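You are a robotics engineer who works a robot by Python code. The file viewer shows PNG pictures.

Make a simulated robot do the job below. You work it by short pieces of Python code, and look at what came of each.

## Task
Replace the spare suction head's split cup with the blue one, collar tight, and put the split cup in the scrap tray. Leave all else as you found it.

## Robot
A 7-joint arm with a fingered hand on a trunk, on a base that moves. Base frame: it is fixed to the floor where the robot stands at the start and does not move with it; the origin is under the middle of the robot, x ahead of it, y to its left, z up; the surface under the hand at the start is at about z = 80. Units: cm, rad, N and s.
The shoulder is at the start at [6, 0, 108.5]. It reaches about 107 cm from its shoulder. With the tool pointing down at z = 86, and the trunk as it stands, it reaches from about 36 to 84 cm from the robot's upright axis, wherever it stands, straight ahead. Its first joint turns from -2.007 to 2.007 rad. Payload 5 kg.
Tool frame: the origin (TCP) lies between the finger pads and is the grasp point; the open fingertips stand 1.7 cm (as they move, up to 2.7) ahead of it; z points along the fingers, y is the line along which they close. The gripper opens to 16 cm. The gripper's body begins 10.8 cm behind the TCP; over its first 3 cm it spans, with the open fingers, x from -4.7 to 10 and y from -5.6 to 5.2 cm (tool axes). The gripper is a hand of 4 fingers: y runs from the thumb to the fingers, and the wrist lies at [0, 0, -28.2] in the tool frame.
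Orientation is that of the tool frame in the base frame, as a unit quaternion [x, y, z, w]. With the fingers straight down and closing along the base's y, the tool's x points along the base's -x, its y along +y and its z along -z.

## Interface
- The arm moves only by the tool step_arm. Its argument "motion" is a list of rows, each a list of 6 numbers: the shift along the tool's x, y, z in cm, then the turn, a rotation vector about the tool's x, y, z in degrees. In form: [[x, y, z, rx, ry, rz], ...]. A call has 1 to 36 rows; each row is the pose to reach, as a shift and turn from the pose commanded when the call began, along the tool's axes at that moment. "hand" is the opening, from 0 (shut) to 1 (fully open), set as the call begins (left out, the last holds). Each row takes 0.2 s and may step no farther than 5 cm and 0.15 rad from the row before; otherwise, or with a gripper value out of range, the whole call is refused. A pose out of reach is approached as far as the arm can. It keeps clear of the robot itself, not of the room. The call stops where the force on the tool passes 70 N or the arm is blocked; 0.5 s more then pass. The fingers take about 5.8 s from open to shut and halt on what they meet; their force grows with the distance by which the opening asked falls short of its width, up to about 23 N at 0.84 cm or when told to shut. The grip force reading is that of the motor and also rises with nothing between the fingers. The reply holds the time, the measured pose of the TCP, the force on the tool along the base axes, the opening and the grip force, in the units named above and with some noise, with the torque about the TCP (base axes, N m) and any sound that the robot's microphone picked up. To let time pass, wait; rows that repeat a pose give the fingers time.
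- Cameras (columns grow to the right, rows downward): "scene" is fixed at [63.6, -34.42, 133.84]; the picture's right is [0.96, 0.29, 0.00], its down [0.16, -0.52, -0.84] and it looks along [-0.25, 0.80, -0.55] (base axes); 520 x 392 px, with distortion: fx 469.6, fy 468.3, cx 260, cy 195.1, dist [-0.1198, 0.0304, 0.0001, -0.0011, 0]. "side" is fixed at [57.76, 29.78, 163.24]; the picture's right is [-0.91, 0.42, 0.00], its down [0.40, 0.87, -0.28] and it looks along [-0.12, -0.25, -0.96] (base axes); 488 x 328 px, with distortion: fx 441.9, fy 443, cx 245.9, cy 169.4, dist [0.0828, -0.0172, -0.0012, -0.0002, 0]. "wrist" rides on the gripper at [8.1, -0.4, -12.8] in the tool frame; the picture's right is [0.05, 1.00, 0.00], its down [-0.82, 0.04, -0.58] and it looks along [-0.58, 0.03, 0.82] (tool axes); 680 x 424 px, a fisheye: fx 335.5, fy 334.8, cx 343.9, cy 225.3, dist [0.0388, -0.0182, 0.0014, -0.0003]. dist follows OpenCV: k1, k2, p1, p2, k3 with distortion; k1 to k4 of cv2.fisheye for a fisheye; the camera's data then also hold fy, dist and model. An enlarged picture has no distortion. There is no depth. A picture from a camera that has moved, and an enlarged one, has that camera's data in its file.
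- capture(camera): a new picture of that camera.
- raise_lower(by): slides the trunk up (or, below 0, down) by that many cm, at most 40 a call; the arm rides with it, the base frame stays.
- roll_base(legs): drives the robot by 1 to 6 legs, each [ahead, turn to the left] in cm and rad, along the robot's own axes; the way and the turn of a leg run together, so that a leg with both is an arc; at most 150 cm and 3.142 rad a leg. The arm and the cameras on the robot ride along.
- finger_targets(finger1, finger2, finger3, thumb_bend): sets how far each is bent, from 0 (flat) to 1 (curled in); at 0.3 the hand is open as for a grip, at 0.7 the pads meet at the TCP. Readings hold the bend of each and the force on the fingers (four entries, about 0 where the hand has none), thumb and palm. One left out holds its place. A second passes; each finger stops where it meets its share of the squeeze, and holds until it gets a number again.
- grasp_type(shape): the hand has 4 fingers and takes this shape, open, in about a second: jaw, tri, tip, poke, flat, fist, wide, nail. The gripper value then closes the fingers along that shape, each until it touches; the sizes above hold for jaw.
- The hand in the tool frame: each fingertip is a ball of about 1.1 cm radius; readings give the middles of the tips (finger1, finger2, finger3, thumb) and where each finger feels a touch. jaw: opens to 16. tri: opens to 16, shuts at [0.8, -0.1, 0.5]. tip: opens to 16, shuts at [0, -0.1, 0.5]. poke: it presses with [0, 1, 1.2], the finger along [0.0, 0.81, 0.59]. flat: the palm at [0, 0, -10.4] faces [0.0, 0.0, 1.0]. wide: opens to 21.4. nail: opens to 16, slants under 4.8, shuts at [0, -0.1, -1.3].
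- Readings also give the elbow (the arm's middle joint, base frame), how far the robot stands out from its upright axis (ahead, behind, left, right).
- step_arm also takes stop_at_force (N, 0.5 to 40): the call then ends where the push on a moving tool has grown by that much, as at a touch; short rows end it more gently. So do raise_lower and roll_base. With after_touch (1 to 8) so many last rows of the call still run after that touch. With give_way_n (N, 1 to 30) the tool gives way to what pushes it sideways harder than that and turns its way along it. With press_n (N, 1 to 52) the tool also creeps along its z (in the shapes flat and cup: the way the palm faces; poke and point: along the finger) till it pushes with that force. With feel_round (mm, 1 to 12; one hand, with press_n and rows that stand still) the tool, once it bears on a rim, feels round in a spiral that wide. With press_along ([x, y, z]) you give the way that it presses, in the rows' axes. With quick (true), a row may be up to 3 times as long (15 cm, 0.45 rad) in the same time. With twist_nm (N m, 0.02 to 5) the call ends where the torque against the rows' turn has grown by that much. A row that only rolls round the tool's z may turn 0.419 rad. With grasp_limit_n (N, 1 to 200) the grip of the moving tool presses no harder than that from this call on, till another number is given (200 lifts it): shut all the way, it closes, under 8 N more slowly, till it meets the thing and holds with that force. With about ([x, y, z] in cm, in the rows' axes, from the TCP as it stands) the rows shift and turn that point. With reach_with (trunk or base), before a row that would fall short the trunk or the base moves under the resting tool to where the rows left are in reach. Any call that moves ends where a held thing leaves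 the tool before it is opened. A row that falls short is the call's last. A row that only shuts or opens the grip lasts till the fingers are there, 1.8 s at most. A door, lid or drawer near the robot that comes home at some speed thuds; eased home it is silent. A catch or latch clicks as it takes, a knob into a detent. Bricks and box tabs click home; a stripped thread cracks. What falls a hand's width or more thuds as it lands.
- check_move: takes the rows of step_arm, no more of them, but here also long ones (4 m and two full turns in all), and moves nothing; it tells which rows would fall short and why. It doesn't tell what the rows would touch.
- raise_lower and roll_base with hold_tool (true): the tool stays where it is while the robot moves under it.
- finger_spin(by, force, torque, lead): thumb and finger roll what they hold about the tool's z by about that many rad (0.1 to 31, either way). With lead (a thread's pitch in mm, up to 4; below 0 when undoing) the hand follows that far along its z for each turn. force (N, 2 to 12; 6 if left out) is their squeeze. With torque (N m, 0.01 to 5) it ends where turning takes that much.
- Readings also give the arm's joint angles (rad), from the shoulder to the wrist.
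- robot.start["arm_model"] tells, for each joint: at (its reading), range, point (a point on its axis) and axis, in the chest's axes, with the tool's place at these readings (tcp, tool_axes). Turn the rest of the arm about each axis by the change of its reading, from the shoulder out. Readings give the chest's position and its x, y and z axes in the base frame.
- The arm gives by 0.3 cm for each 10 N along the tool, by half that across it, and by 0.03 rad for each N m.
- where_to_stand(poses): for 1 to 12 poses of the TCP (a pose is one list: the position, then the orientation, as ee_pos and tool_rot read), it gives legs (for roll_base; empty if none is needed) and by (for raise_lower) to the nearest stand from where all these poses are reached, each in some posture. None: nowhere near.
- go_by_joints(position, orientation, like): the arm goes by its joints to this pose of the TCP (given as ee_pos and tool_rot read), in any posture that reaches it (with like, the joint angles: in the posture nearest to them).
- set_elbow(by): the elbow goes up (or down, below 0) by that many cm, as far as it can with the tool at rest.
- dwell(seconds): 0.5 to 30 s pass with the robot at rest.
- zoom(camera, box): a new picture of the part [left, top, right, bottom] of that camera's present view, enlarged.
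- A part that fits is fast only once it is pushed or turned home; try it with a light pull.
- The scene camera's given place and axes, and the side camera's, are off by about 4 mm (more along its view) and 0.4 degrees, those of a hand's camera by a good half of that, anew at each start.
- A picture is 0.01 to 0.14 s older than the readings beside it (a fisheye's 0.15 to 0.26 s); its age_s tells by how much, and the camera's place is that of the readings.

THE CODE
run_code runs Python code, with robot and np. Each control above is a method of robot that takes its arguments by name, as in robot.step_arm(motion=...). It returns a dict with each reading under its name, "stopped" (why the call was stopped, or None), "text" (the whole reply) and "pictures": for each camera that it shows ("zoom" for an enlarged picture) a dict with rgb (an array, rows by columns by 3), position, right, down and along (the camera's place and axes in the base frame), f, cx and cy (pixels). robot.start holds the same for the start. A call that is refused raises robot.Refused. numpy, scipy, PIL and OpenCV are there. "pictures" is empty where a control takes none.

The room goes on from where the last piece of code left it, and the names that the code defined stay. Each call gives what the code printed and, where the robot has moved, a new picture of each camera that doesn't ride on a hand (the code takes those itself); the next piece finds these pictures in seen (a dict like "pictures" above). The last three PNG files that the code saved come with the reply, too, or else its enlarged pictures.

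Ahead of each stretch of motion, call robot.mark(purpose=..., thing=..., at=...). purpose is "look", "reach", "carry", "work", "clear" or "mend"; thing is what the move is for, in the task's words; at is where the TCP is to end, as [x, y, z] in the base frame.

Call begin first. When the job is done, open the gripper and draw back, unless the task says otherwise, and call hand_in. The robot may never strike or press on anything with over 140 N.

Request:
begin()

```text
The code runs in /workdir/runs/start0.
time: 0.0
ee_pos: [47.0, 27.82, 108.52]
tool_rot: [0.001, 1.0, 0.0, 0.0]
ft_force: [-0.5, 0.7, 0.2]
ft_torque: [0.01, -0.02, -0.01]
opening: 15.97
grip_force: 0.0
shape: jaw
bend: [0.3, 0.3, 0.3, 0.3]
finger forces: [0.1, 0.0, 0.0, 0.0, 0.0, 0.0]
fingertips: [[3.06, 8.99, 0.67], [-0.03, 8.98, 0.71], [-2.99, 8.98, 0.6], [-0.03, -9.27, 0.4]]
joint angles: [-0.298, 0.194, 0.34, 1.719, -0.492, 1.471, -1.342]
elbow: [16.36, 4.53, 145.69]
trunk travel left (down, up): [-69.4, 29.6]
robot x, y, heading: [-0.04, -0.12, -0.002]
stands out: [52.4, 30.2, 37.9, 34.5]
chest position: [-0.05, 0.0, 108.5]
chest axes: [[1.0, 0.0, 0.0], [0.0, 1.0, -0.0001], [0.0, 0.0001, 1.0]]
at 0 s; pictures: scene, side
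```

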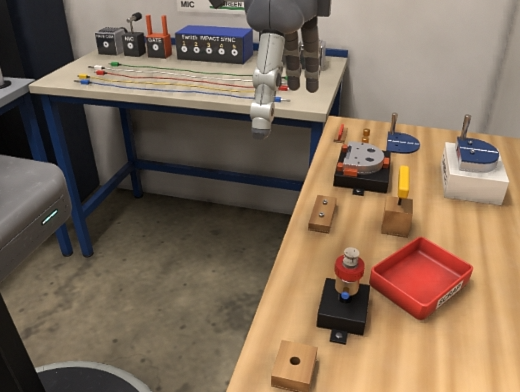

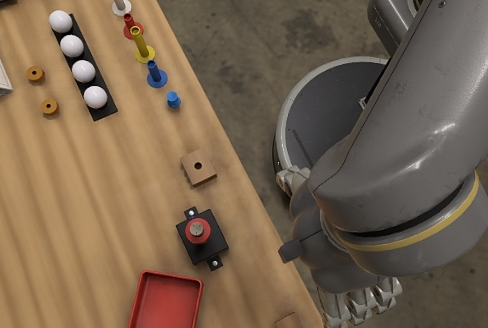

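```python
from PIL import Image
import cv2
print(robot.start.keys())
print(robot.start['arm_model'])
def sv(p,name,s=1):
    im=Image.fromarray(p['rgb'] if isinstance(p,dict) else p)
    if s!=1: im=im.resize((int(im.width*s),int(im.height*s)),Image.LANCZOS)
    im.save(name)
r=robot.zoom(camera='scene',box=[300,235,400,350]); z1=r['pictures']['zoom']; print({k:v for k,v in z1.items() if k!='rgb'}, z1['rgb'].shape); sv(z1,'a.png')
r=robot.zoom(camera='side',box=[150,140,260,280]); z2=r['pictures']['zoom']; sv(z2,'b.png')
r=robot.zoom(camera='side',box=[90,0,220,130]); z3=r['pictures']['zoom']; sv(z3,'c.png')
```

```text
dict_keys(['stopped', 'text', 'time', 'ee_pos', 'tool_rot', 'ft_force', 'ft_torque', 'opening', 'grip_force', 'shape', 'bend', 'finger forces', 'fingertips', 'joint angles', 'elbow', 'trunk travel left (down, up)', 'robot x, y, heading', 'stands out', 'chest position', 'chest axes', 'pictures', 'arm_model'])
{'at': [-0.29758, 0.19391, 0.33947, 1.7195, -0.49271, 1.47044, -1.34233], 'range': [[-1.95477, 1.95477], [-0.31416, 2.70526], [-2.56563, 2.56563], [0.03491, 2.56563], [-2.86234, 2.86234], [-2.86234, 2.86234], [-3.00197, 3.00197]], 'point': [[6.0, -0.01, -9.99], [6.0, -0.01, 0.01], [8.13, 0.64, 11.4], [16.24, 4.5, 37.25], [26.86, 12.3, 36.89], [46.94, 27.67, 28.2], [46.94, 27.67, 21.2]], 'axis': [[0.0, 0.0001, -1.0], [-0.2933, 0.956, 0.0001], [0.1842, 0.0564, 0.9813], [-0.589, 0.8056, 0.0643], [0.7509, 0.5749, -0.3251], [-0.1962, 0.8435, -0.5], [0.0, 0.0002, -1.0]], 'slides': [False, False, False, False, False, False, False], 'tcp': [46.94, 27.67, 0.03], 'tool_axes': [[-1.0, 0.0, 0.0], [0.0, 1.0, 0.0002], [0.0, 0.0002, -1.0]]}
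{'position': array([ 63.6 , -34.42, 133.84]), 'right': array([0.9561, 0.2932, 0.    ]), 'down': array([ 0.1607, -0.5239, -0.8365]), 'along': array([-0.2453,  0.7997, -0.5479]), 'f': 1544.4, 'cx': -42.0, 'cy': -131.9, 'age_s': 0.094} (392, 520, 3)
at 0 s; pictures: a.png, b.png, c.png
```

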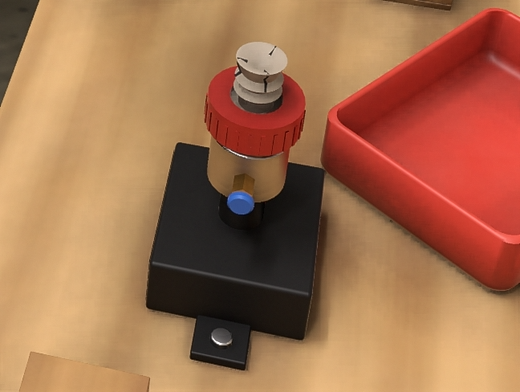

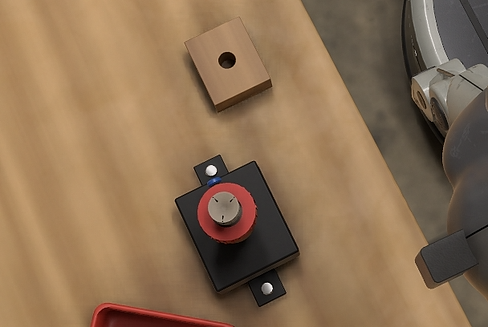

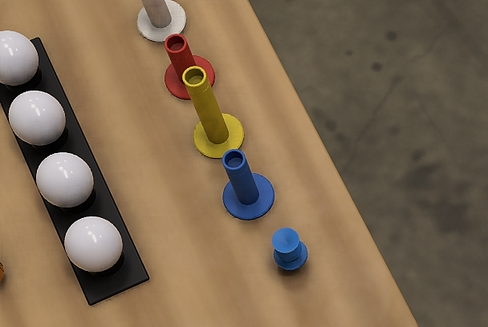

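```python
r=robot.zoom(camera='scene',box=[318,240,383,305]); z1=r['pictures']['zoom']; sv(z1,'a.png',2)
r=robot.zoom(camera='side',box=[170,205,230,255]); z2=r['pictures']['zoom']; sv(z2,'b.png',2)
r=robot.zoom(camera='side',box=[150,80,200,120]); z3=r['pictures']['zoom']; sv(z3,'c.png',2)
for z in (z1,z2,z3): print({k:v for k,v in z.items() if k!='rgb'}, z['rgb'].shape)
```

```text
{'position': array([ 63.6 , -34.42, 133.84]), 'right': array([0.9561, 0.2932, 0.    ]), 'down': array([ 0.1607, -0.5239, -0.8365]), 'along': array([-0.2453,  0.7997, -0.5479]), 'f': 2754.0, 'cx': -277.0, 'cy': -264.9, 'age_s': 0.094} (392, 520, 3)
{'position': array([ 57.76,  29.78, 163.24]), 'right': array([-0.907 ,  0.4211,  0.    ]), 'down': array([ 0.4044,  0.8712, -0.2784]), 'along': array([-0.1172, -0.2525, -0.9605]), 'f': 2907.5, 'cx': 545.0, 'cy': -233.2, 'age_s': 0.072} (327, 488, 3)
{'position': array([ 57.76,  29.78, 163.24]), 'right': array([-0.907 ,  0.4211,  0.    ]), 'down': array([ 0.4044,  0.8712, -0.2784]), 'along': array([-0.1172, -0.2525, -0.9605]), 'f': 3638.9, 'cx': 824.6, 'cy': 730.5, 'age_s': 0.072} (327, 488, 3)
at 0 s; pictures: a.png, b.png, c.png
```

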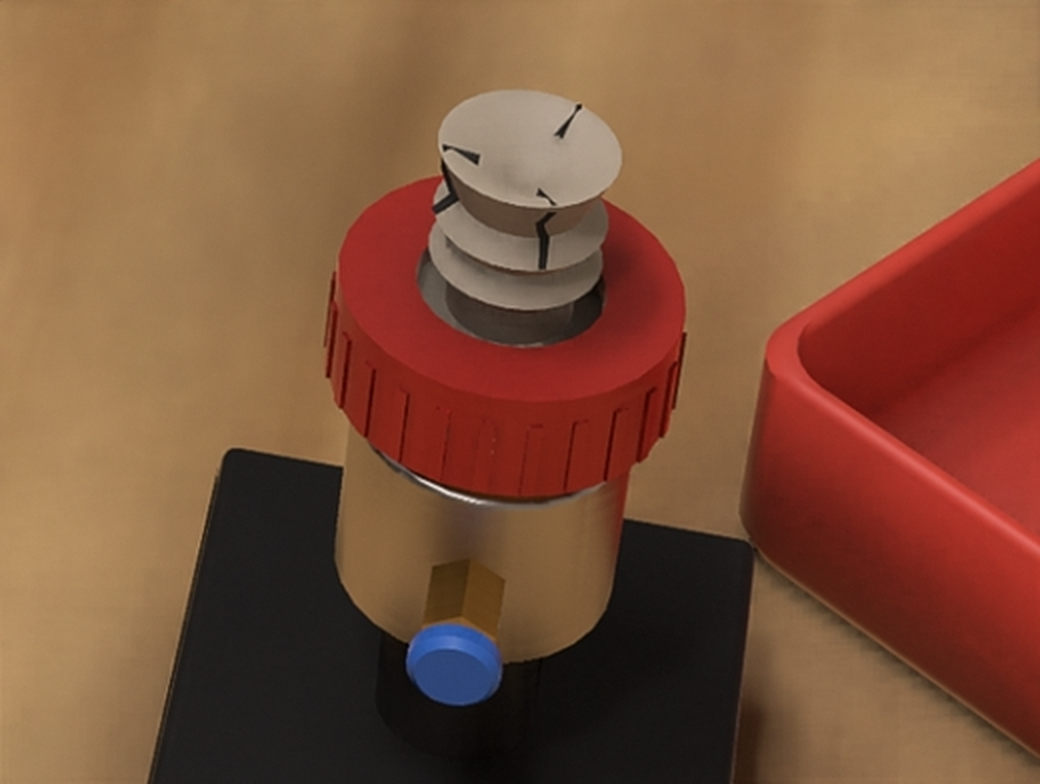

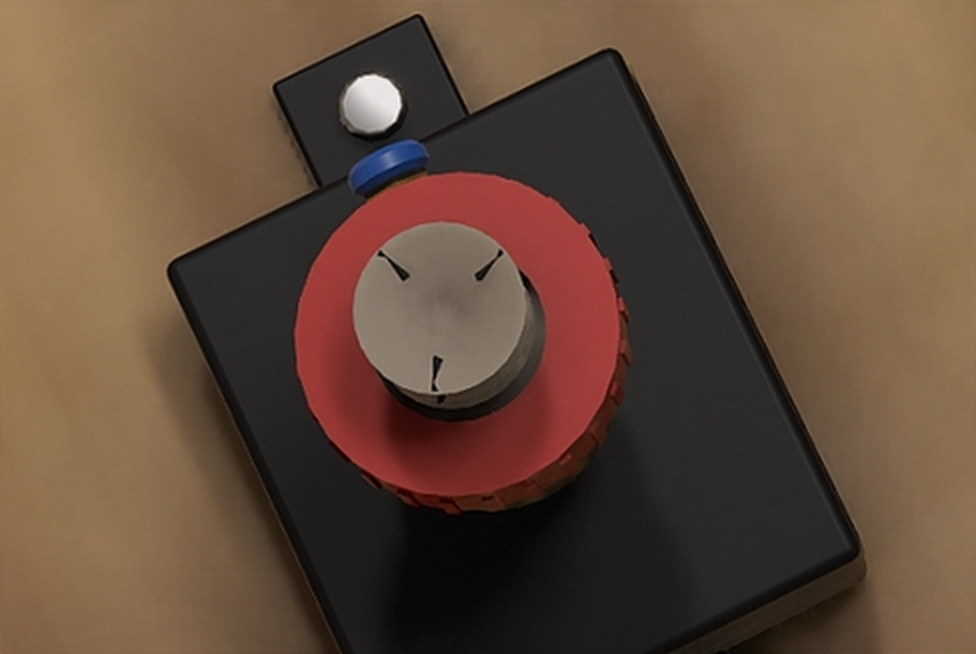

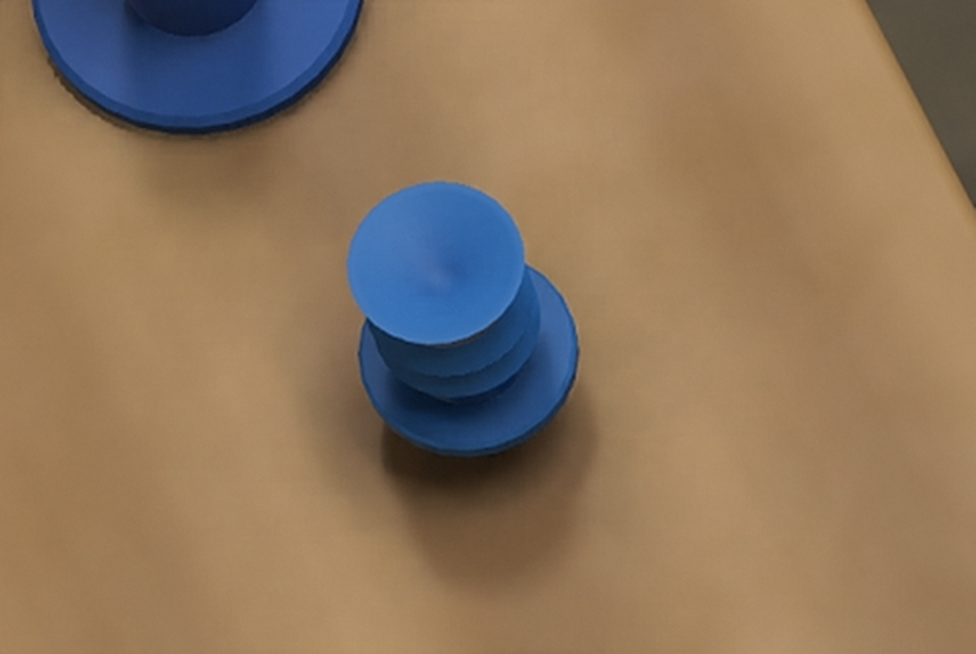

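```python
def ray(p,u,v):
    d=p['along']+p['right']*(u-p['cx'])/p['f']+p['down']*(v-p['cy'])/p.get('fy',p['f'])
    return np.array(p['position'],float), d/np.linalg.norm(d)
def tri(*rays):
    A=np.zeros((3,3));b=np.zeros(3)
    for o,d in rays:
        M=np.eye(3)-np.outer(d,d);A+=M;b+=M@o
    x=np.linalg.solve(A,b)
    return x,[np.linalg.norm((np.eye(3)-np.outer(d,d))@(x-o)) for o,d in rays]
def onz(p,u,v,z):
    o,d=ray(p,u,v); return o+d*(z-o[2])/d[2]
print('cup top',tri(ray(z1,530/2,149/2),ray(z2,441/2,309/2)))
print('collar top',tri(ray(z1,511/2,285/2),ray(z2,457/2,333/2)))
zs1,zs2,zs3=z1,z2,z3
r=robot.zoom(camera='scene',box=[360,225,480,330]); sv(r['pictures']['zoom'],'a.png',2); ztray=r['pictures']['zoom']
r=robot.zoom(camera='scene',box=[250,320,350,392]); sv(r['pictures']['zoom'],'b.png',2); zblock=r['pictures']['zoom']
r=robot.capture(camera='wrist'); w0=r['pictures']['wrist']; sv(w0,'c.png',1.5); print({k:v for k,v in w0.items() if k!='rgb'})
```

```text
cup top (array([60.83445326, 16.68375661, 91.85019581]), [np.float64(0.35913701629881667), np.float64(0.35913701629880956)])
collar top (array([60.84307808, 16.66473818, 89.75971875]), [np.float64(0.35226980259858187), np.float64(0.3522698025986011)])
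{'position': array([ 38.91,  27.38, 121.26]), 'right': array([-5.010e-02,  9.988e-01, -4.000e-04]), 'down': array([0.8156, 0.041 , 0.5771]), 'along': array([ 0.5765,  0.0286, -0.8166]), 'f': 335.5, 'cx': 343.9, 'cy': 225.3, 'fy': 334.8, 'dist': array([ 0.0388, -0.0182,  0.0014, -0.0003]), 'model': 'fisheye', 'age_s': 0.242}
at 0 s; pictures: a.png, b.png, c.png
```

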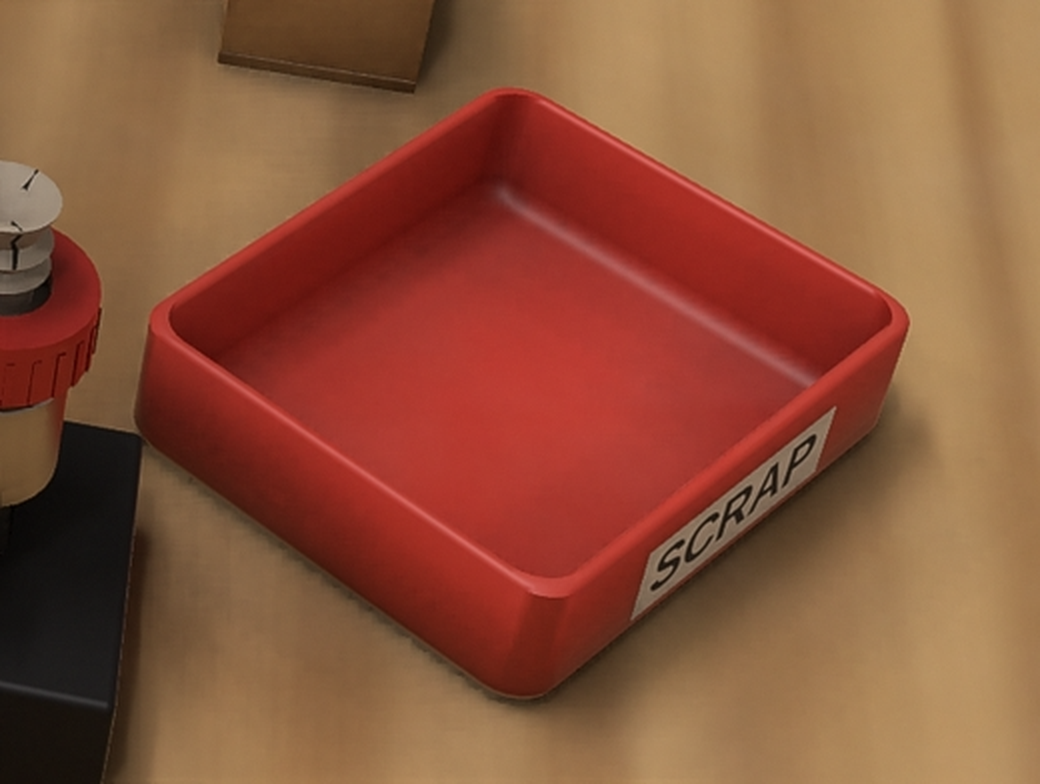

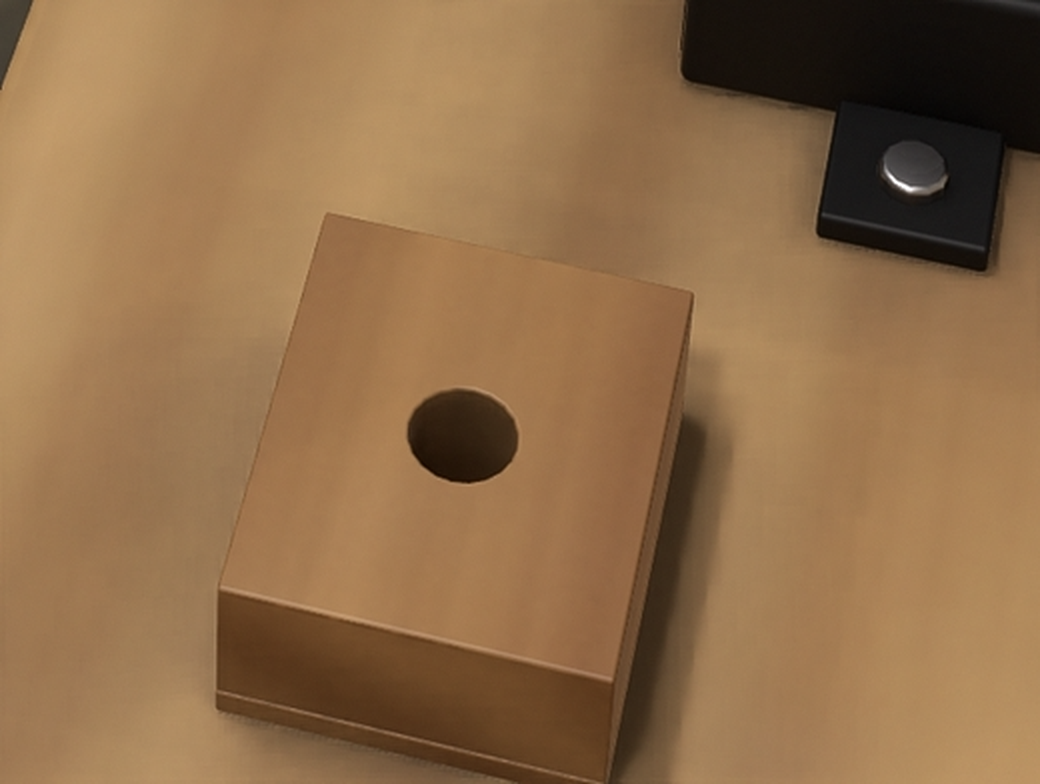

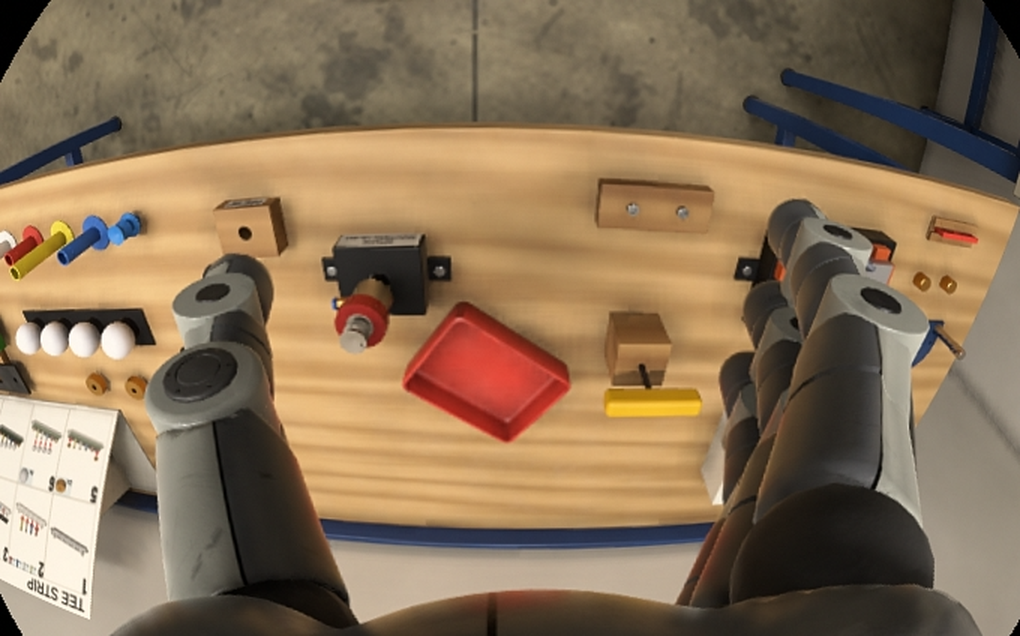

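```python
r=robot.zoom(camera='wrist',box=[205,145,305,245]); w1=r['pictures']['zoom']; Image.fromarray(w1['rgb']).rotate(180).resize((1360,848),Image.LANCZOS).save('a.png')
r=robot.zoom(camera='wrist',box=[130,120,205,180]); w2=r['pictures']['zoom']; Image.fromarray(w2['rgb']).rotate(180).resize((1360,848),Image.LANCZOS).save('b.png')
r=robot.zoom(camera='wrist',box=[45,125,115,180]); w3=r['pictures']['zoom']; sv(w3,'c.png',2)
for z in (w1,w2,w3): print({k:v for k,v in z.items() if k!='rgb'}, z['rgb'].shape)
```

```text
{'position': array([ 38.91,  27.38, 121.26]), 'right': array([-5.010e-02,  9.988e-01, -4.000e-04]), 'down': array([0.8156, 0.041 , 0.5771]), 'along': array([ 0.5765,  0.0286, -0.8166]), 'f': 2073.6, 'cx': 921.7, 'cy': 542.7, 'age_s': 0.242} (680, 680, 3)
{'position': array([ 38.91,  27.38, 121.26]), 'right': array([-5.010e-02,  9.988e-01, -4.000e-04]), 'down': array([0.8156, 0.041 , 0.5771]), 'along': array([ 0.5765,  0.0286, -0.8166]), 'f': 2146.7, 'cx': 1622.6, 'cy': 894.2, 'age_s': 0.242} (680, 680, 3)
{'position': array([ 38.91,  27.38, 121.26]), 'right': array([-5.010e-02,  9.988e-01, -4.000e-04]), 'down': array([0.8156, 0.041 , 0.5771]), 'along': array([ 0.5765,  0.0286, -0.8166]), 'f': 1528.2, 'cx': 1906.0, 'cy': 781.9, 'age_s': 0.242} (680, 680, 3)
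at 0 s; pictures: a.png, b.png, c.png
```

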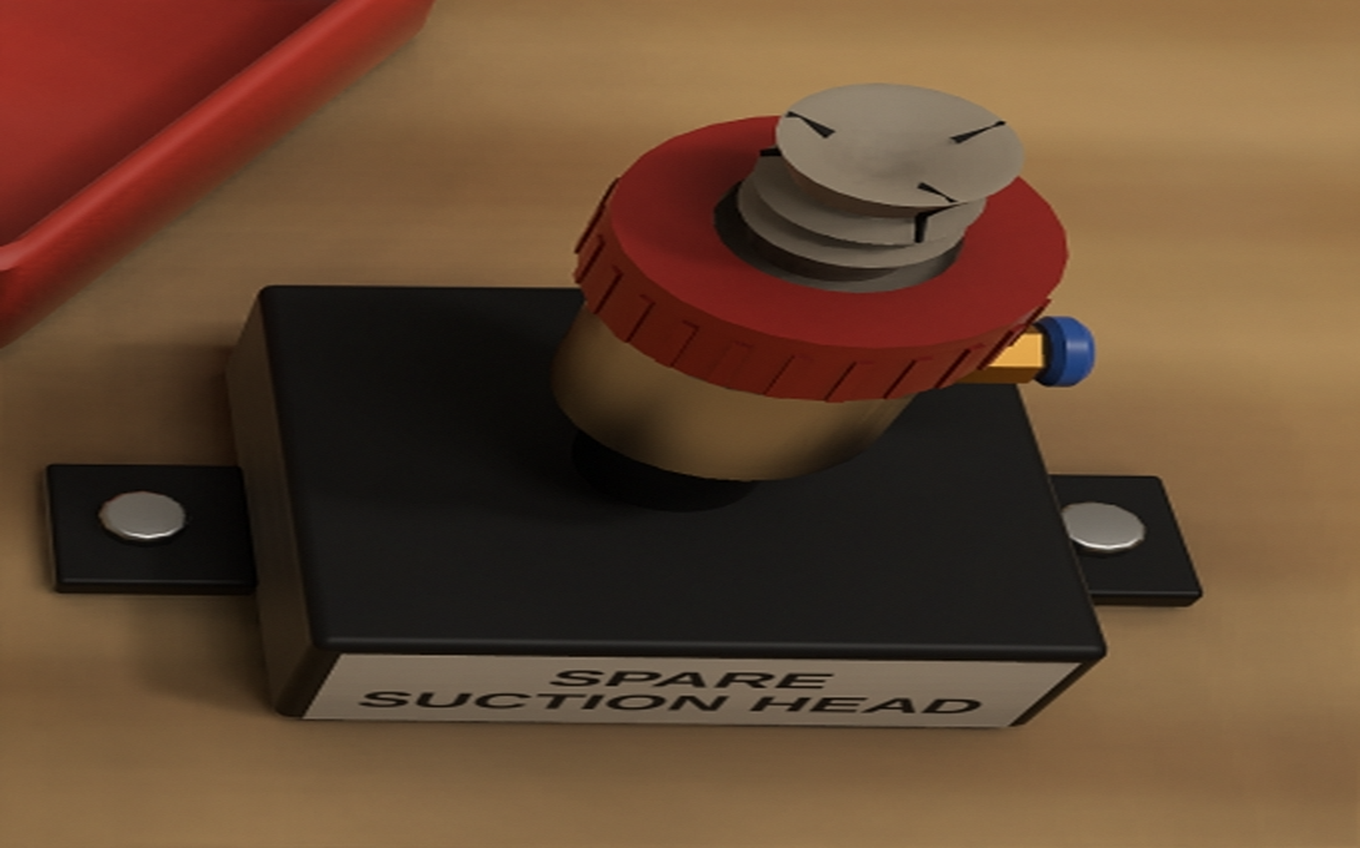

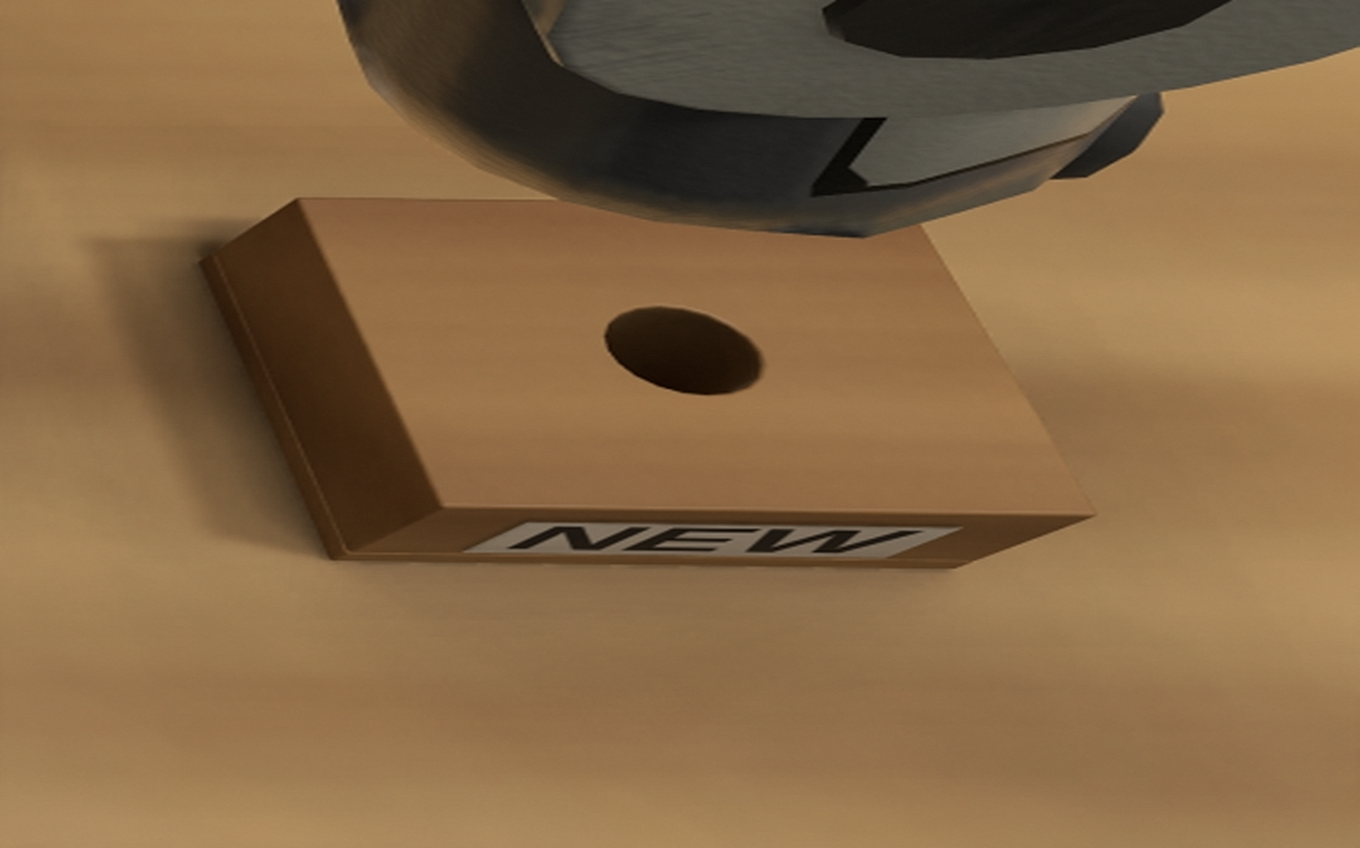

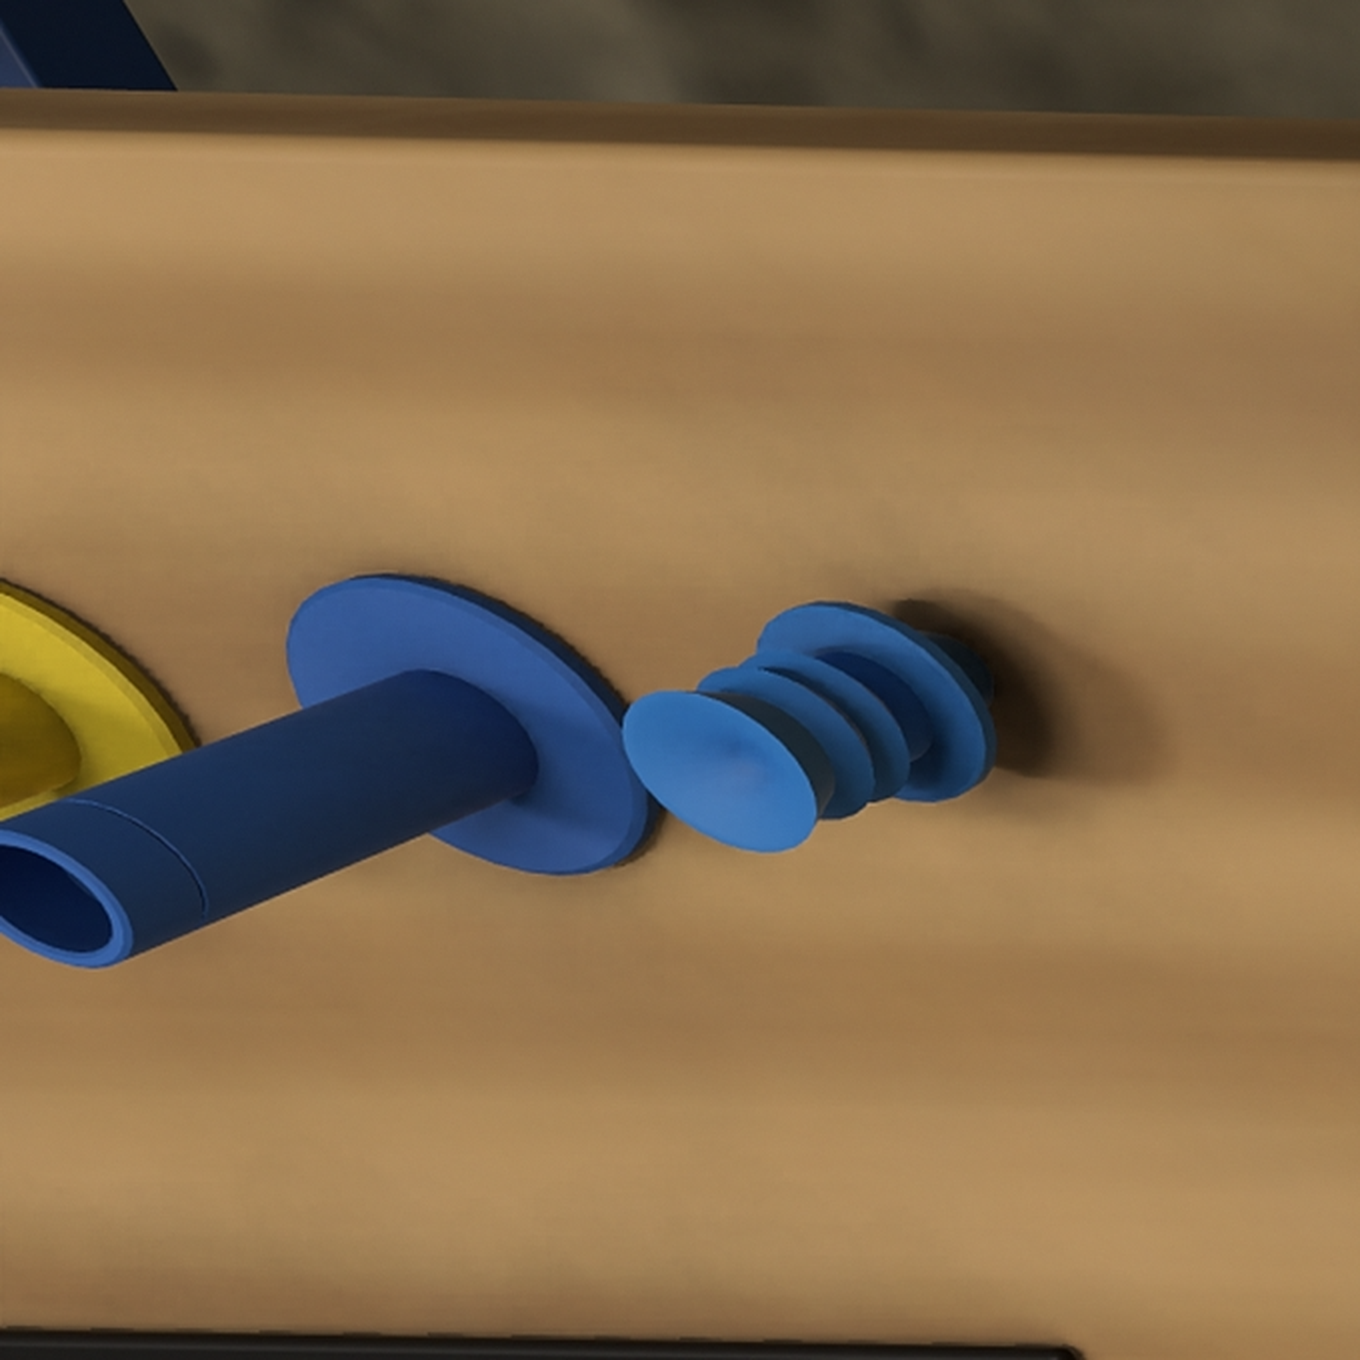

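```python
def W(u,v): return (680-u/2-0.5, 680-v*680/848-0.5)
print('cup top',tri(ray(zs1,530/2,149/2),ray(zs2,441/2,309/2),ray(w1,*W(899,146))))
print('cup top w+scene',tri(ray(zs1,530/2,149/2),ray(w1,*W(899,146))))
print('cup top w+side',tri(ray(zs2,441/2,309/2),ray(w1,*W(899,146))))
print('collar top',tri(ray(zs1,511/2,285/2),ray(zs2,457/2,333/2),ray(w1,*W(838,231))))
print('screw',tri(ray(zblock,914/2,162/2),ray(zs2,371/2,103/2),ray(w1,*W(1102,525))))
print('hole',tri(ray(zblock,463/2,435/2),ray(w2,*W(684,350))))
print('blue top',tri(ray(zs3,436/2,263/2),ray(w3,720/2,771/2)))
print('blue flange',tri(ray(zs3,469/2,351/2),ray(w3,873/2,703/2)))
print('block bottom corner',tri(ray(zblock,217/2,709/2),ray(w2,*W(957,569))))
print('block top corner',tri(ray(zblock,220/2,586/2),ray(w2,*W(1096,515))))
# sizes
def width(p,u1,v1,u2,v2,z): return np.linalg.norm(onz(p,u1,v1,z)-onz(p,u2,v2,z))
print('cup d',width(zs2,354/2,309/2,529/2,309/2,91.8),width(zs1,438/2,140/2,622/2,158/2,91.8))
print('collar d',width(zs2,295/2,333/2,620/2,333/2,89.7),width(zs1,337/2,268/2,686/2,302/2,89.7))
print('collar hole',width(zs1,416/2,276/2,606/2,294/2,89.7))
print('blue d',width(zs3,348/2,263/2,524/2,263/2,84),'flange',width(zs3,359/2,351/2,579/2,351/2,81.5))
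print('block hole',width(zblock,407/2,430/2,519/2,440/2,82.4))
```

```text
cup top (array([60.78274384, 16.54265427, 91.90138811]), [np.float64(0.42153548388957385), np.float64(0.332387157900096), np.float64(0.20937724353114553)])
cup top w+scene (array([60.98451425, 16.42482565, 91.8832625 ]), [np.float64(0.26998487396183884), np.float64(0.2699848739618261)])
cup top w+side (array([60.43098472, 16.61591482, 92.2405422 ]), [np.float64(0.11902060484489818), np.float64(0.1190206048449005)])
collar top (array([60.78395327, 16.52798383, 89.79844243]), [np.float64(0.4233218489135879), np.float64(0.3163440946387282), np.float64(0.2189756114765109)])
screw (array([60.93722678, 11.33363187, 80.7571867 ]), [np.float64(0.44045077171443975), np.float64(0.3206187727381204), np.float64(0.24065890962129588)])
hole (array([56.3390794 ,  3.80462733, 82.42896965]), [np.float64(0.32958833839425444), np.float64(0.32958833839424745)])
blue top (array([ 54.88070104, -10.54018429,  84.26530404]), [np.float64(0.09422373749085793), np.float64(0.09422373749086166)])
blue flange (array([ 54.87282881, -10.52551249,  81.83585919]), [np.float64(0.09697930317740898), np.float64(0.0969793031774082)])
block bottom corner (array([53.94828803,  0.75893479, 79.9845369 ]), [np.float64(0.3642319117826076), np.float64(0.3642319117826031)])
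block top corner (array([53.94962932,  0.79679562, 82.42667198]), [np.float64(0.35737006589287046), np.float64(0.3573700658928726)])
cup d 2.155051427886948 2.1288975234753154
collar d 4.115145666062611 4.111297606274002
collar hole 2.238379960106583
blue d 2.095008474123352 flange 2.6914762553721174
block hole 1.4251352977864793
at 0 s; pictures: none, as the robot has not moved
```

```python
from scipy.spatial.transform import Rotation as Rot, Slerp
r=robot.capture(camera='wrist'); print(r['text']); print(r.keys())
r=robot.capture(camera='side'); sv(r['pictures']['side'],'a.png',2.5); side0=r['pictures']['side']
r=robot.capture(camera='scene'); sv(r['pictures']['scene'],'b.png',2.5); scene0=r['pictures']['scene']
def Rdown(yaw):
    # yaw: CCW about base z from the start orientation
    return Rot.from_euler('z',yaw)*Rot.from_quat([0,1,0,0])
for P,yaw in (([60.7,16.5,89.6],0),([60.7,16.5,89.6],2),([54.9,-10.5,83.8],1.57),([54.9,-10.5,83.8],-1.57)):
    print(robot.where_to_stand(poses=[P+list(Rdown(yaw).as_quat())])['text'])
for n,(u,v) in dict(a=(150,320),b=(517,88),c=(908,315),d=(550,598)).items(): print(n,onz(ztray,u/2,v/2,83))
print(onz(ztray,525/2,698/2,80))
```

```text
taken
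dict_keys(['stopped', 'text', 'taken', 'pictures'])
legs: []
by: 0.0
legs: []
by: 0.0
legs: []
by: 0.0
legs: []
by: 0.0
a [64.31283517 24.18543558 83.        ]
b [72.04446895 35.25417484 83.        ]
c [80.52796706 29.32977859 83.        ]
d [72.90945739 18.17321076 83.        ]
[72.97762033 18.23672969 80.        ]
at 0 s; pictures: scene, side, a.png, b.png
```

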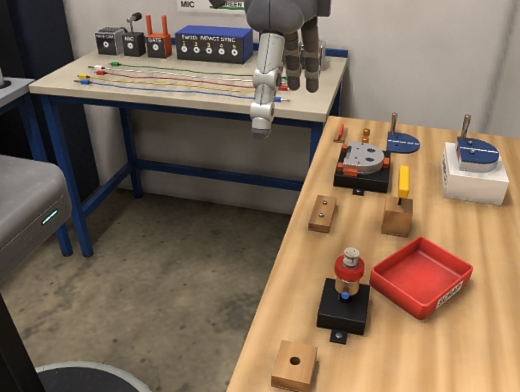

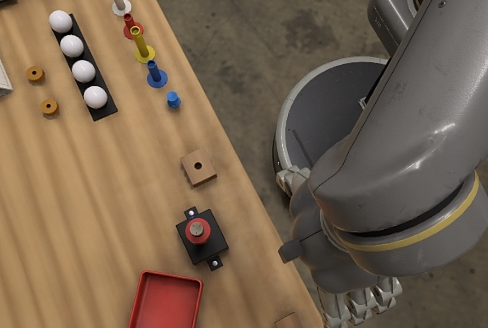

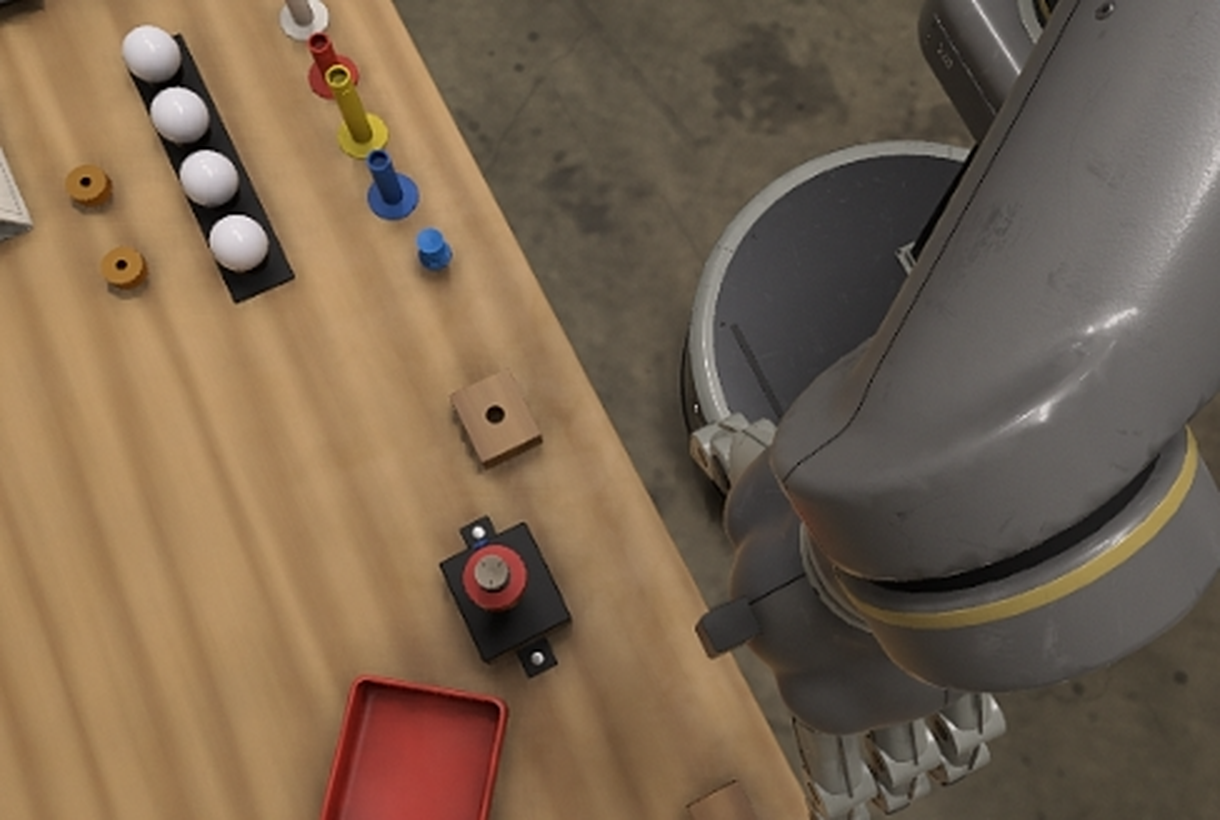

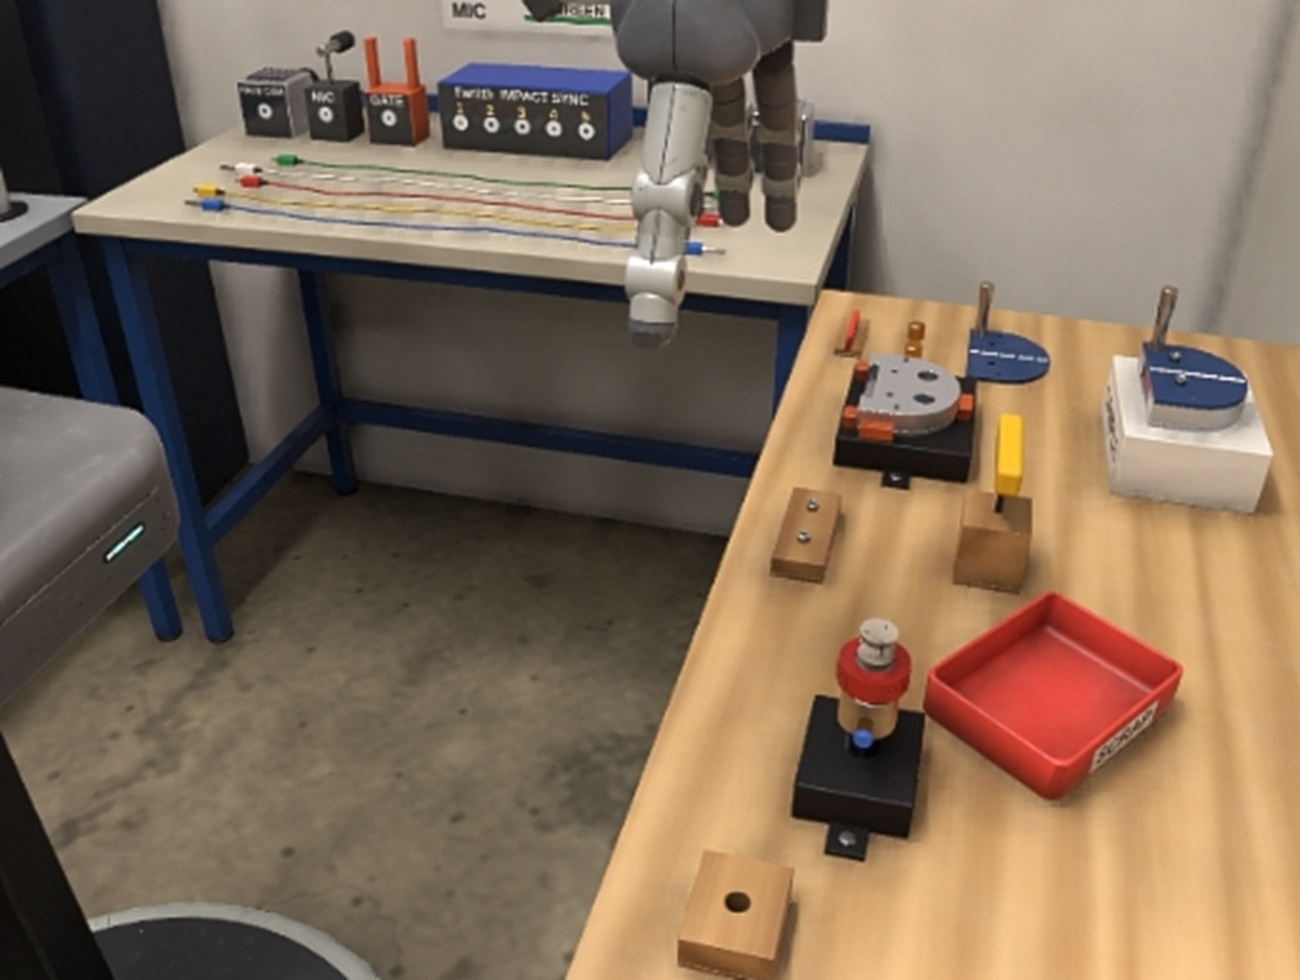

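```python
last=robot.start
LOG=[]
def show(r,keys=('stopped','time','ee_pos','tool_rot','ft_force','ft_torque','opening','grip_force','finger forces','fingertips','joint angles')):
    print(r['text'])
def upd(r,quiet=False):
    global last
    last=r; LOG.append(r)
    if not quiet: show(r)
    return r
def pose(): return np.array(last['ee_pos'],float),Rot.from_quat(last['tool_rot'])
def yaw_of(R):
    m=(R*Rot.from_quat([0,1,0,0]).inv()).as_matrix(); return np.arctan2(m[1,0],m[0,0])
def rows_from(poses,base=None):
    P0,R0=base or pose(); out=[]
    for P,R in poses:
        out.append([*map(float,R0.inv().apply(np.array(P)-P0)),*map(float,np.degrees((R0.inv()*R).as_rotvec()))])
    return out
def ease(n,ramp=2):
    w=np.array([min(1,(i+1)/(ramp+1),(n-i)/(ramp+1)) for i in range(n)]); return np.cumsum(w)/w.sum()
def line(P1,dyaw=0,v=3.5,w=0.14,ramp=2):
    P0,R0=pose(); y0=yaw_of(R0); P1=np.array(P1,float)
    for n in range(1,60):
        s=ease(n,ramp); m=np.diff(np.r_[0,s]).max()
        if m*np.linalg.norm(P1-P0)<=v and m*abs(dyaw)<=w: break
    return [(P0+(P1-P0)*t,Rdown(y0+dyaw*t)) for t in s]
def proj(p,X):
    d=np.atleast_2d(X)-p['position']; x,y,z=d@p['right'],d@p['down'],d@p['along']
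    a,b=x/z,y/z
    if p.get('model')=='fisheye':
        r=np.hypot(a,b); th=np.arctan(r); k=p['dist']; td=th*(1+k[0]*th**2+k[1]*th**4+k[2]*th**6+k[3]*th**8); s=td/np.maximum(r,1e-9); a,b=a*s,b*s
    elif 'dist' in p:
        k=p['dist']; r2=a*a+b*b; s=1+k[0]*r2+k[1]*r2*r2
        a,b=a*s+2*k[2]*a*b+k[3]*(r2+2*a*a),b*s+k[2]*(r2+2*b*b)+2*k[3]*a*b
    return np.c_[p['cx']+p['f']*a,p['cy']+p.get('fy',p['f'])*b]
def look(cam,X,half,name=None,s=1.5):
    full=robot.capture(camera=cam)['pictures'][cam]
    u,v=proj(full,X)[0]; h=half*full['f']/np.linalg.norm(np.array(X)-full['position'])
    H,Wd=full['rgb'].shape[:2]
    box=[int(max(0,u-h)),int(max(0,v-h)),int(min(Wd,u+h)),int(min(H,v+h))]
    z=robot.zoom(camera=cam,box=box)['pictures']['zoom']; z['full']=full; z['tool']=pose()
    if name: sv(z,name,s)
    return z
HEAD=np.array([60.6,16.5])
robot.mark(purpose='reach',thing='collar',at=[60.6,16.5,89.6])
upd(robot.grasp_type(shape='tip'))
rows=rows_from(line([57.5,19.0,101],-2.1)); print(len(rows))
upd(robot.step_arm(motion=rows,hand=0.42))
v1=look('wrist',[60.6,16.5,88],7,'a.png'); sv(v1['full'],'b.png',1.5)
```

```text
time: 0.9
ee_pos: [47.0, 27.83, 108.52]
tool_rot: [0.001, 1.0, 0.0, 0.0]
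ft_force: [0.0, 0.4, -0.4]
ft_torque: [0.0, 0.01, -0.01]
opening: 15.97
grip_force: 0.1
shape: tip
bend: [0.03, 0.3, 0.03, 0.25]
finger forces: [0.1, 0.0, 0.1, 0.0, 0.0, 0.0]
fingertips: [[3.04, 12.27, -1.42], [-0.03, 8.98, 0.71], [-2.98, 12.35, -1.33], [0.03, -9.25, 0.38]]
joint angles: [-0.297, 0.194, 0.34, 1.719, -0.492, 1.47, -1.342]
elbow: [16.36, 4.53, 145.69]
trunk travel left (down, up): [-69.4, 29.6]
robot x, y, heading: [-0.04, -0.12, -0.002]
stands out: [52.4, 30.2, 41.5, 34.5]
chest position: [-0.04, 0.0, 108.5]
chest axes: [[1.0, 0.0, 0.0], [0.0, 1.0, -0.0001], [0.0, 0.0001, 1.0]]
18
time: 5.0
ee_pos: [57.47, 18.89, 100.94]
tool_rot: [0.867, 0.499, -0.001, -0.003]
ft_force: [0.2, 0.4, -1.2]
ft_torque: [0.02, 0.0, -0.01]
opening: 6.64
grip_force: 0.0
shape: tip
bend: [0.02, 0.53, 0.02, 0.53]
finger forces: [0.1, 0.0, 0.0, 0.0, 0.1, 0.1]
fingertips: [[3.01, 12.53, -1.52], [0.04, 4.4, 0.67], [-3.05, 12.47, -1.48], [0.03, -4.66, 0.45]]
joint angles: [-0.356, 0.375, -0.009, 1.655, -0.36, 1.312, 0.503]
elbow: [22.81, 6.25, 143.04]
joints allow a turn about the tool's z of: [4.189, -3.84]
trunk travel left (down, up): [-69.4, 29.6]
robot x, y, heading: [-0.04, -0.12, -0.002]
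stands out: [71.6, 30.2, 34.5, 34.5]
chest position: [-0.05, -0.01, 108.5]
chest axes: [[1.0, 0.0, 0.0001], [0.0, 1.0, -0.0001], [-0.0001, 0.0001, 1.0]]
at 5 s; pictures: scene, side, a.png, b.png
```

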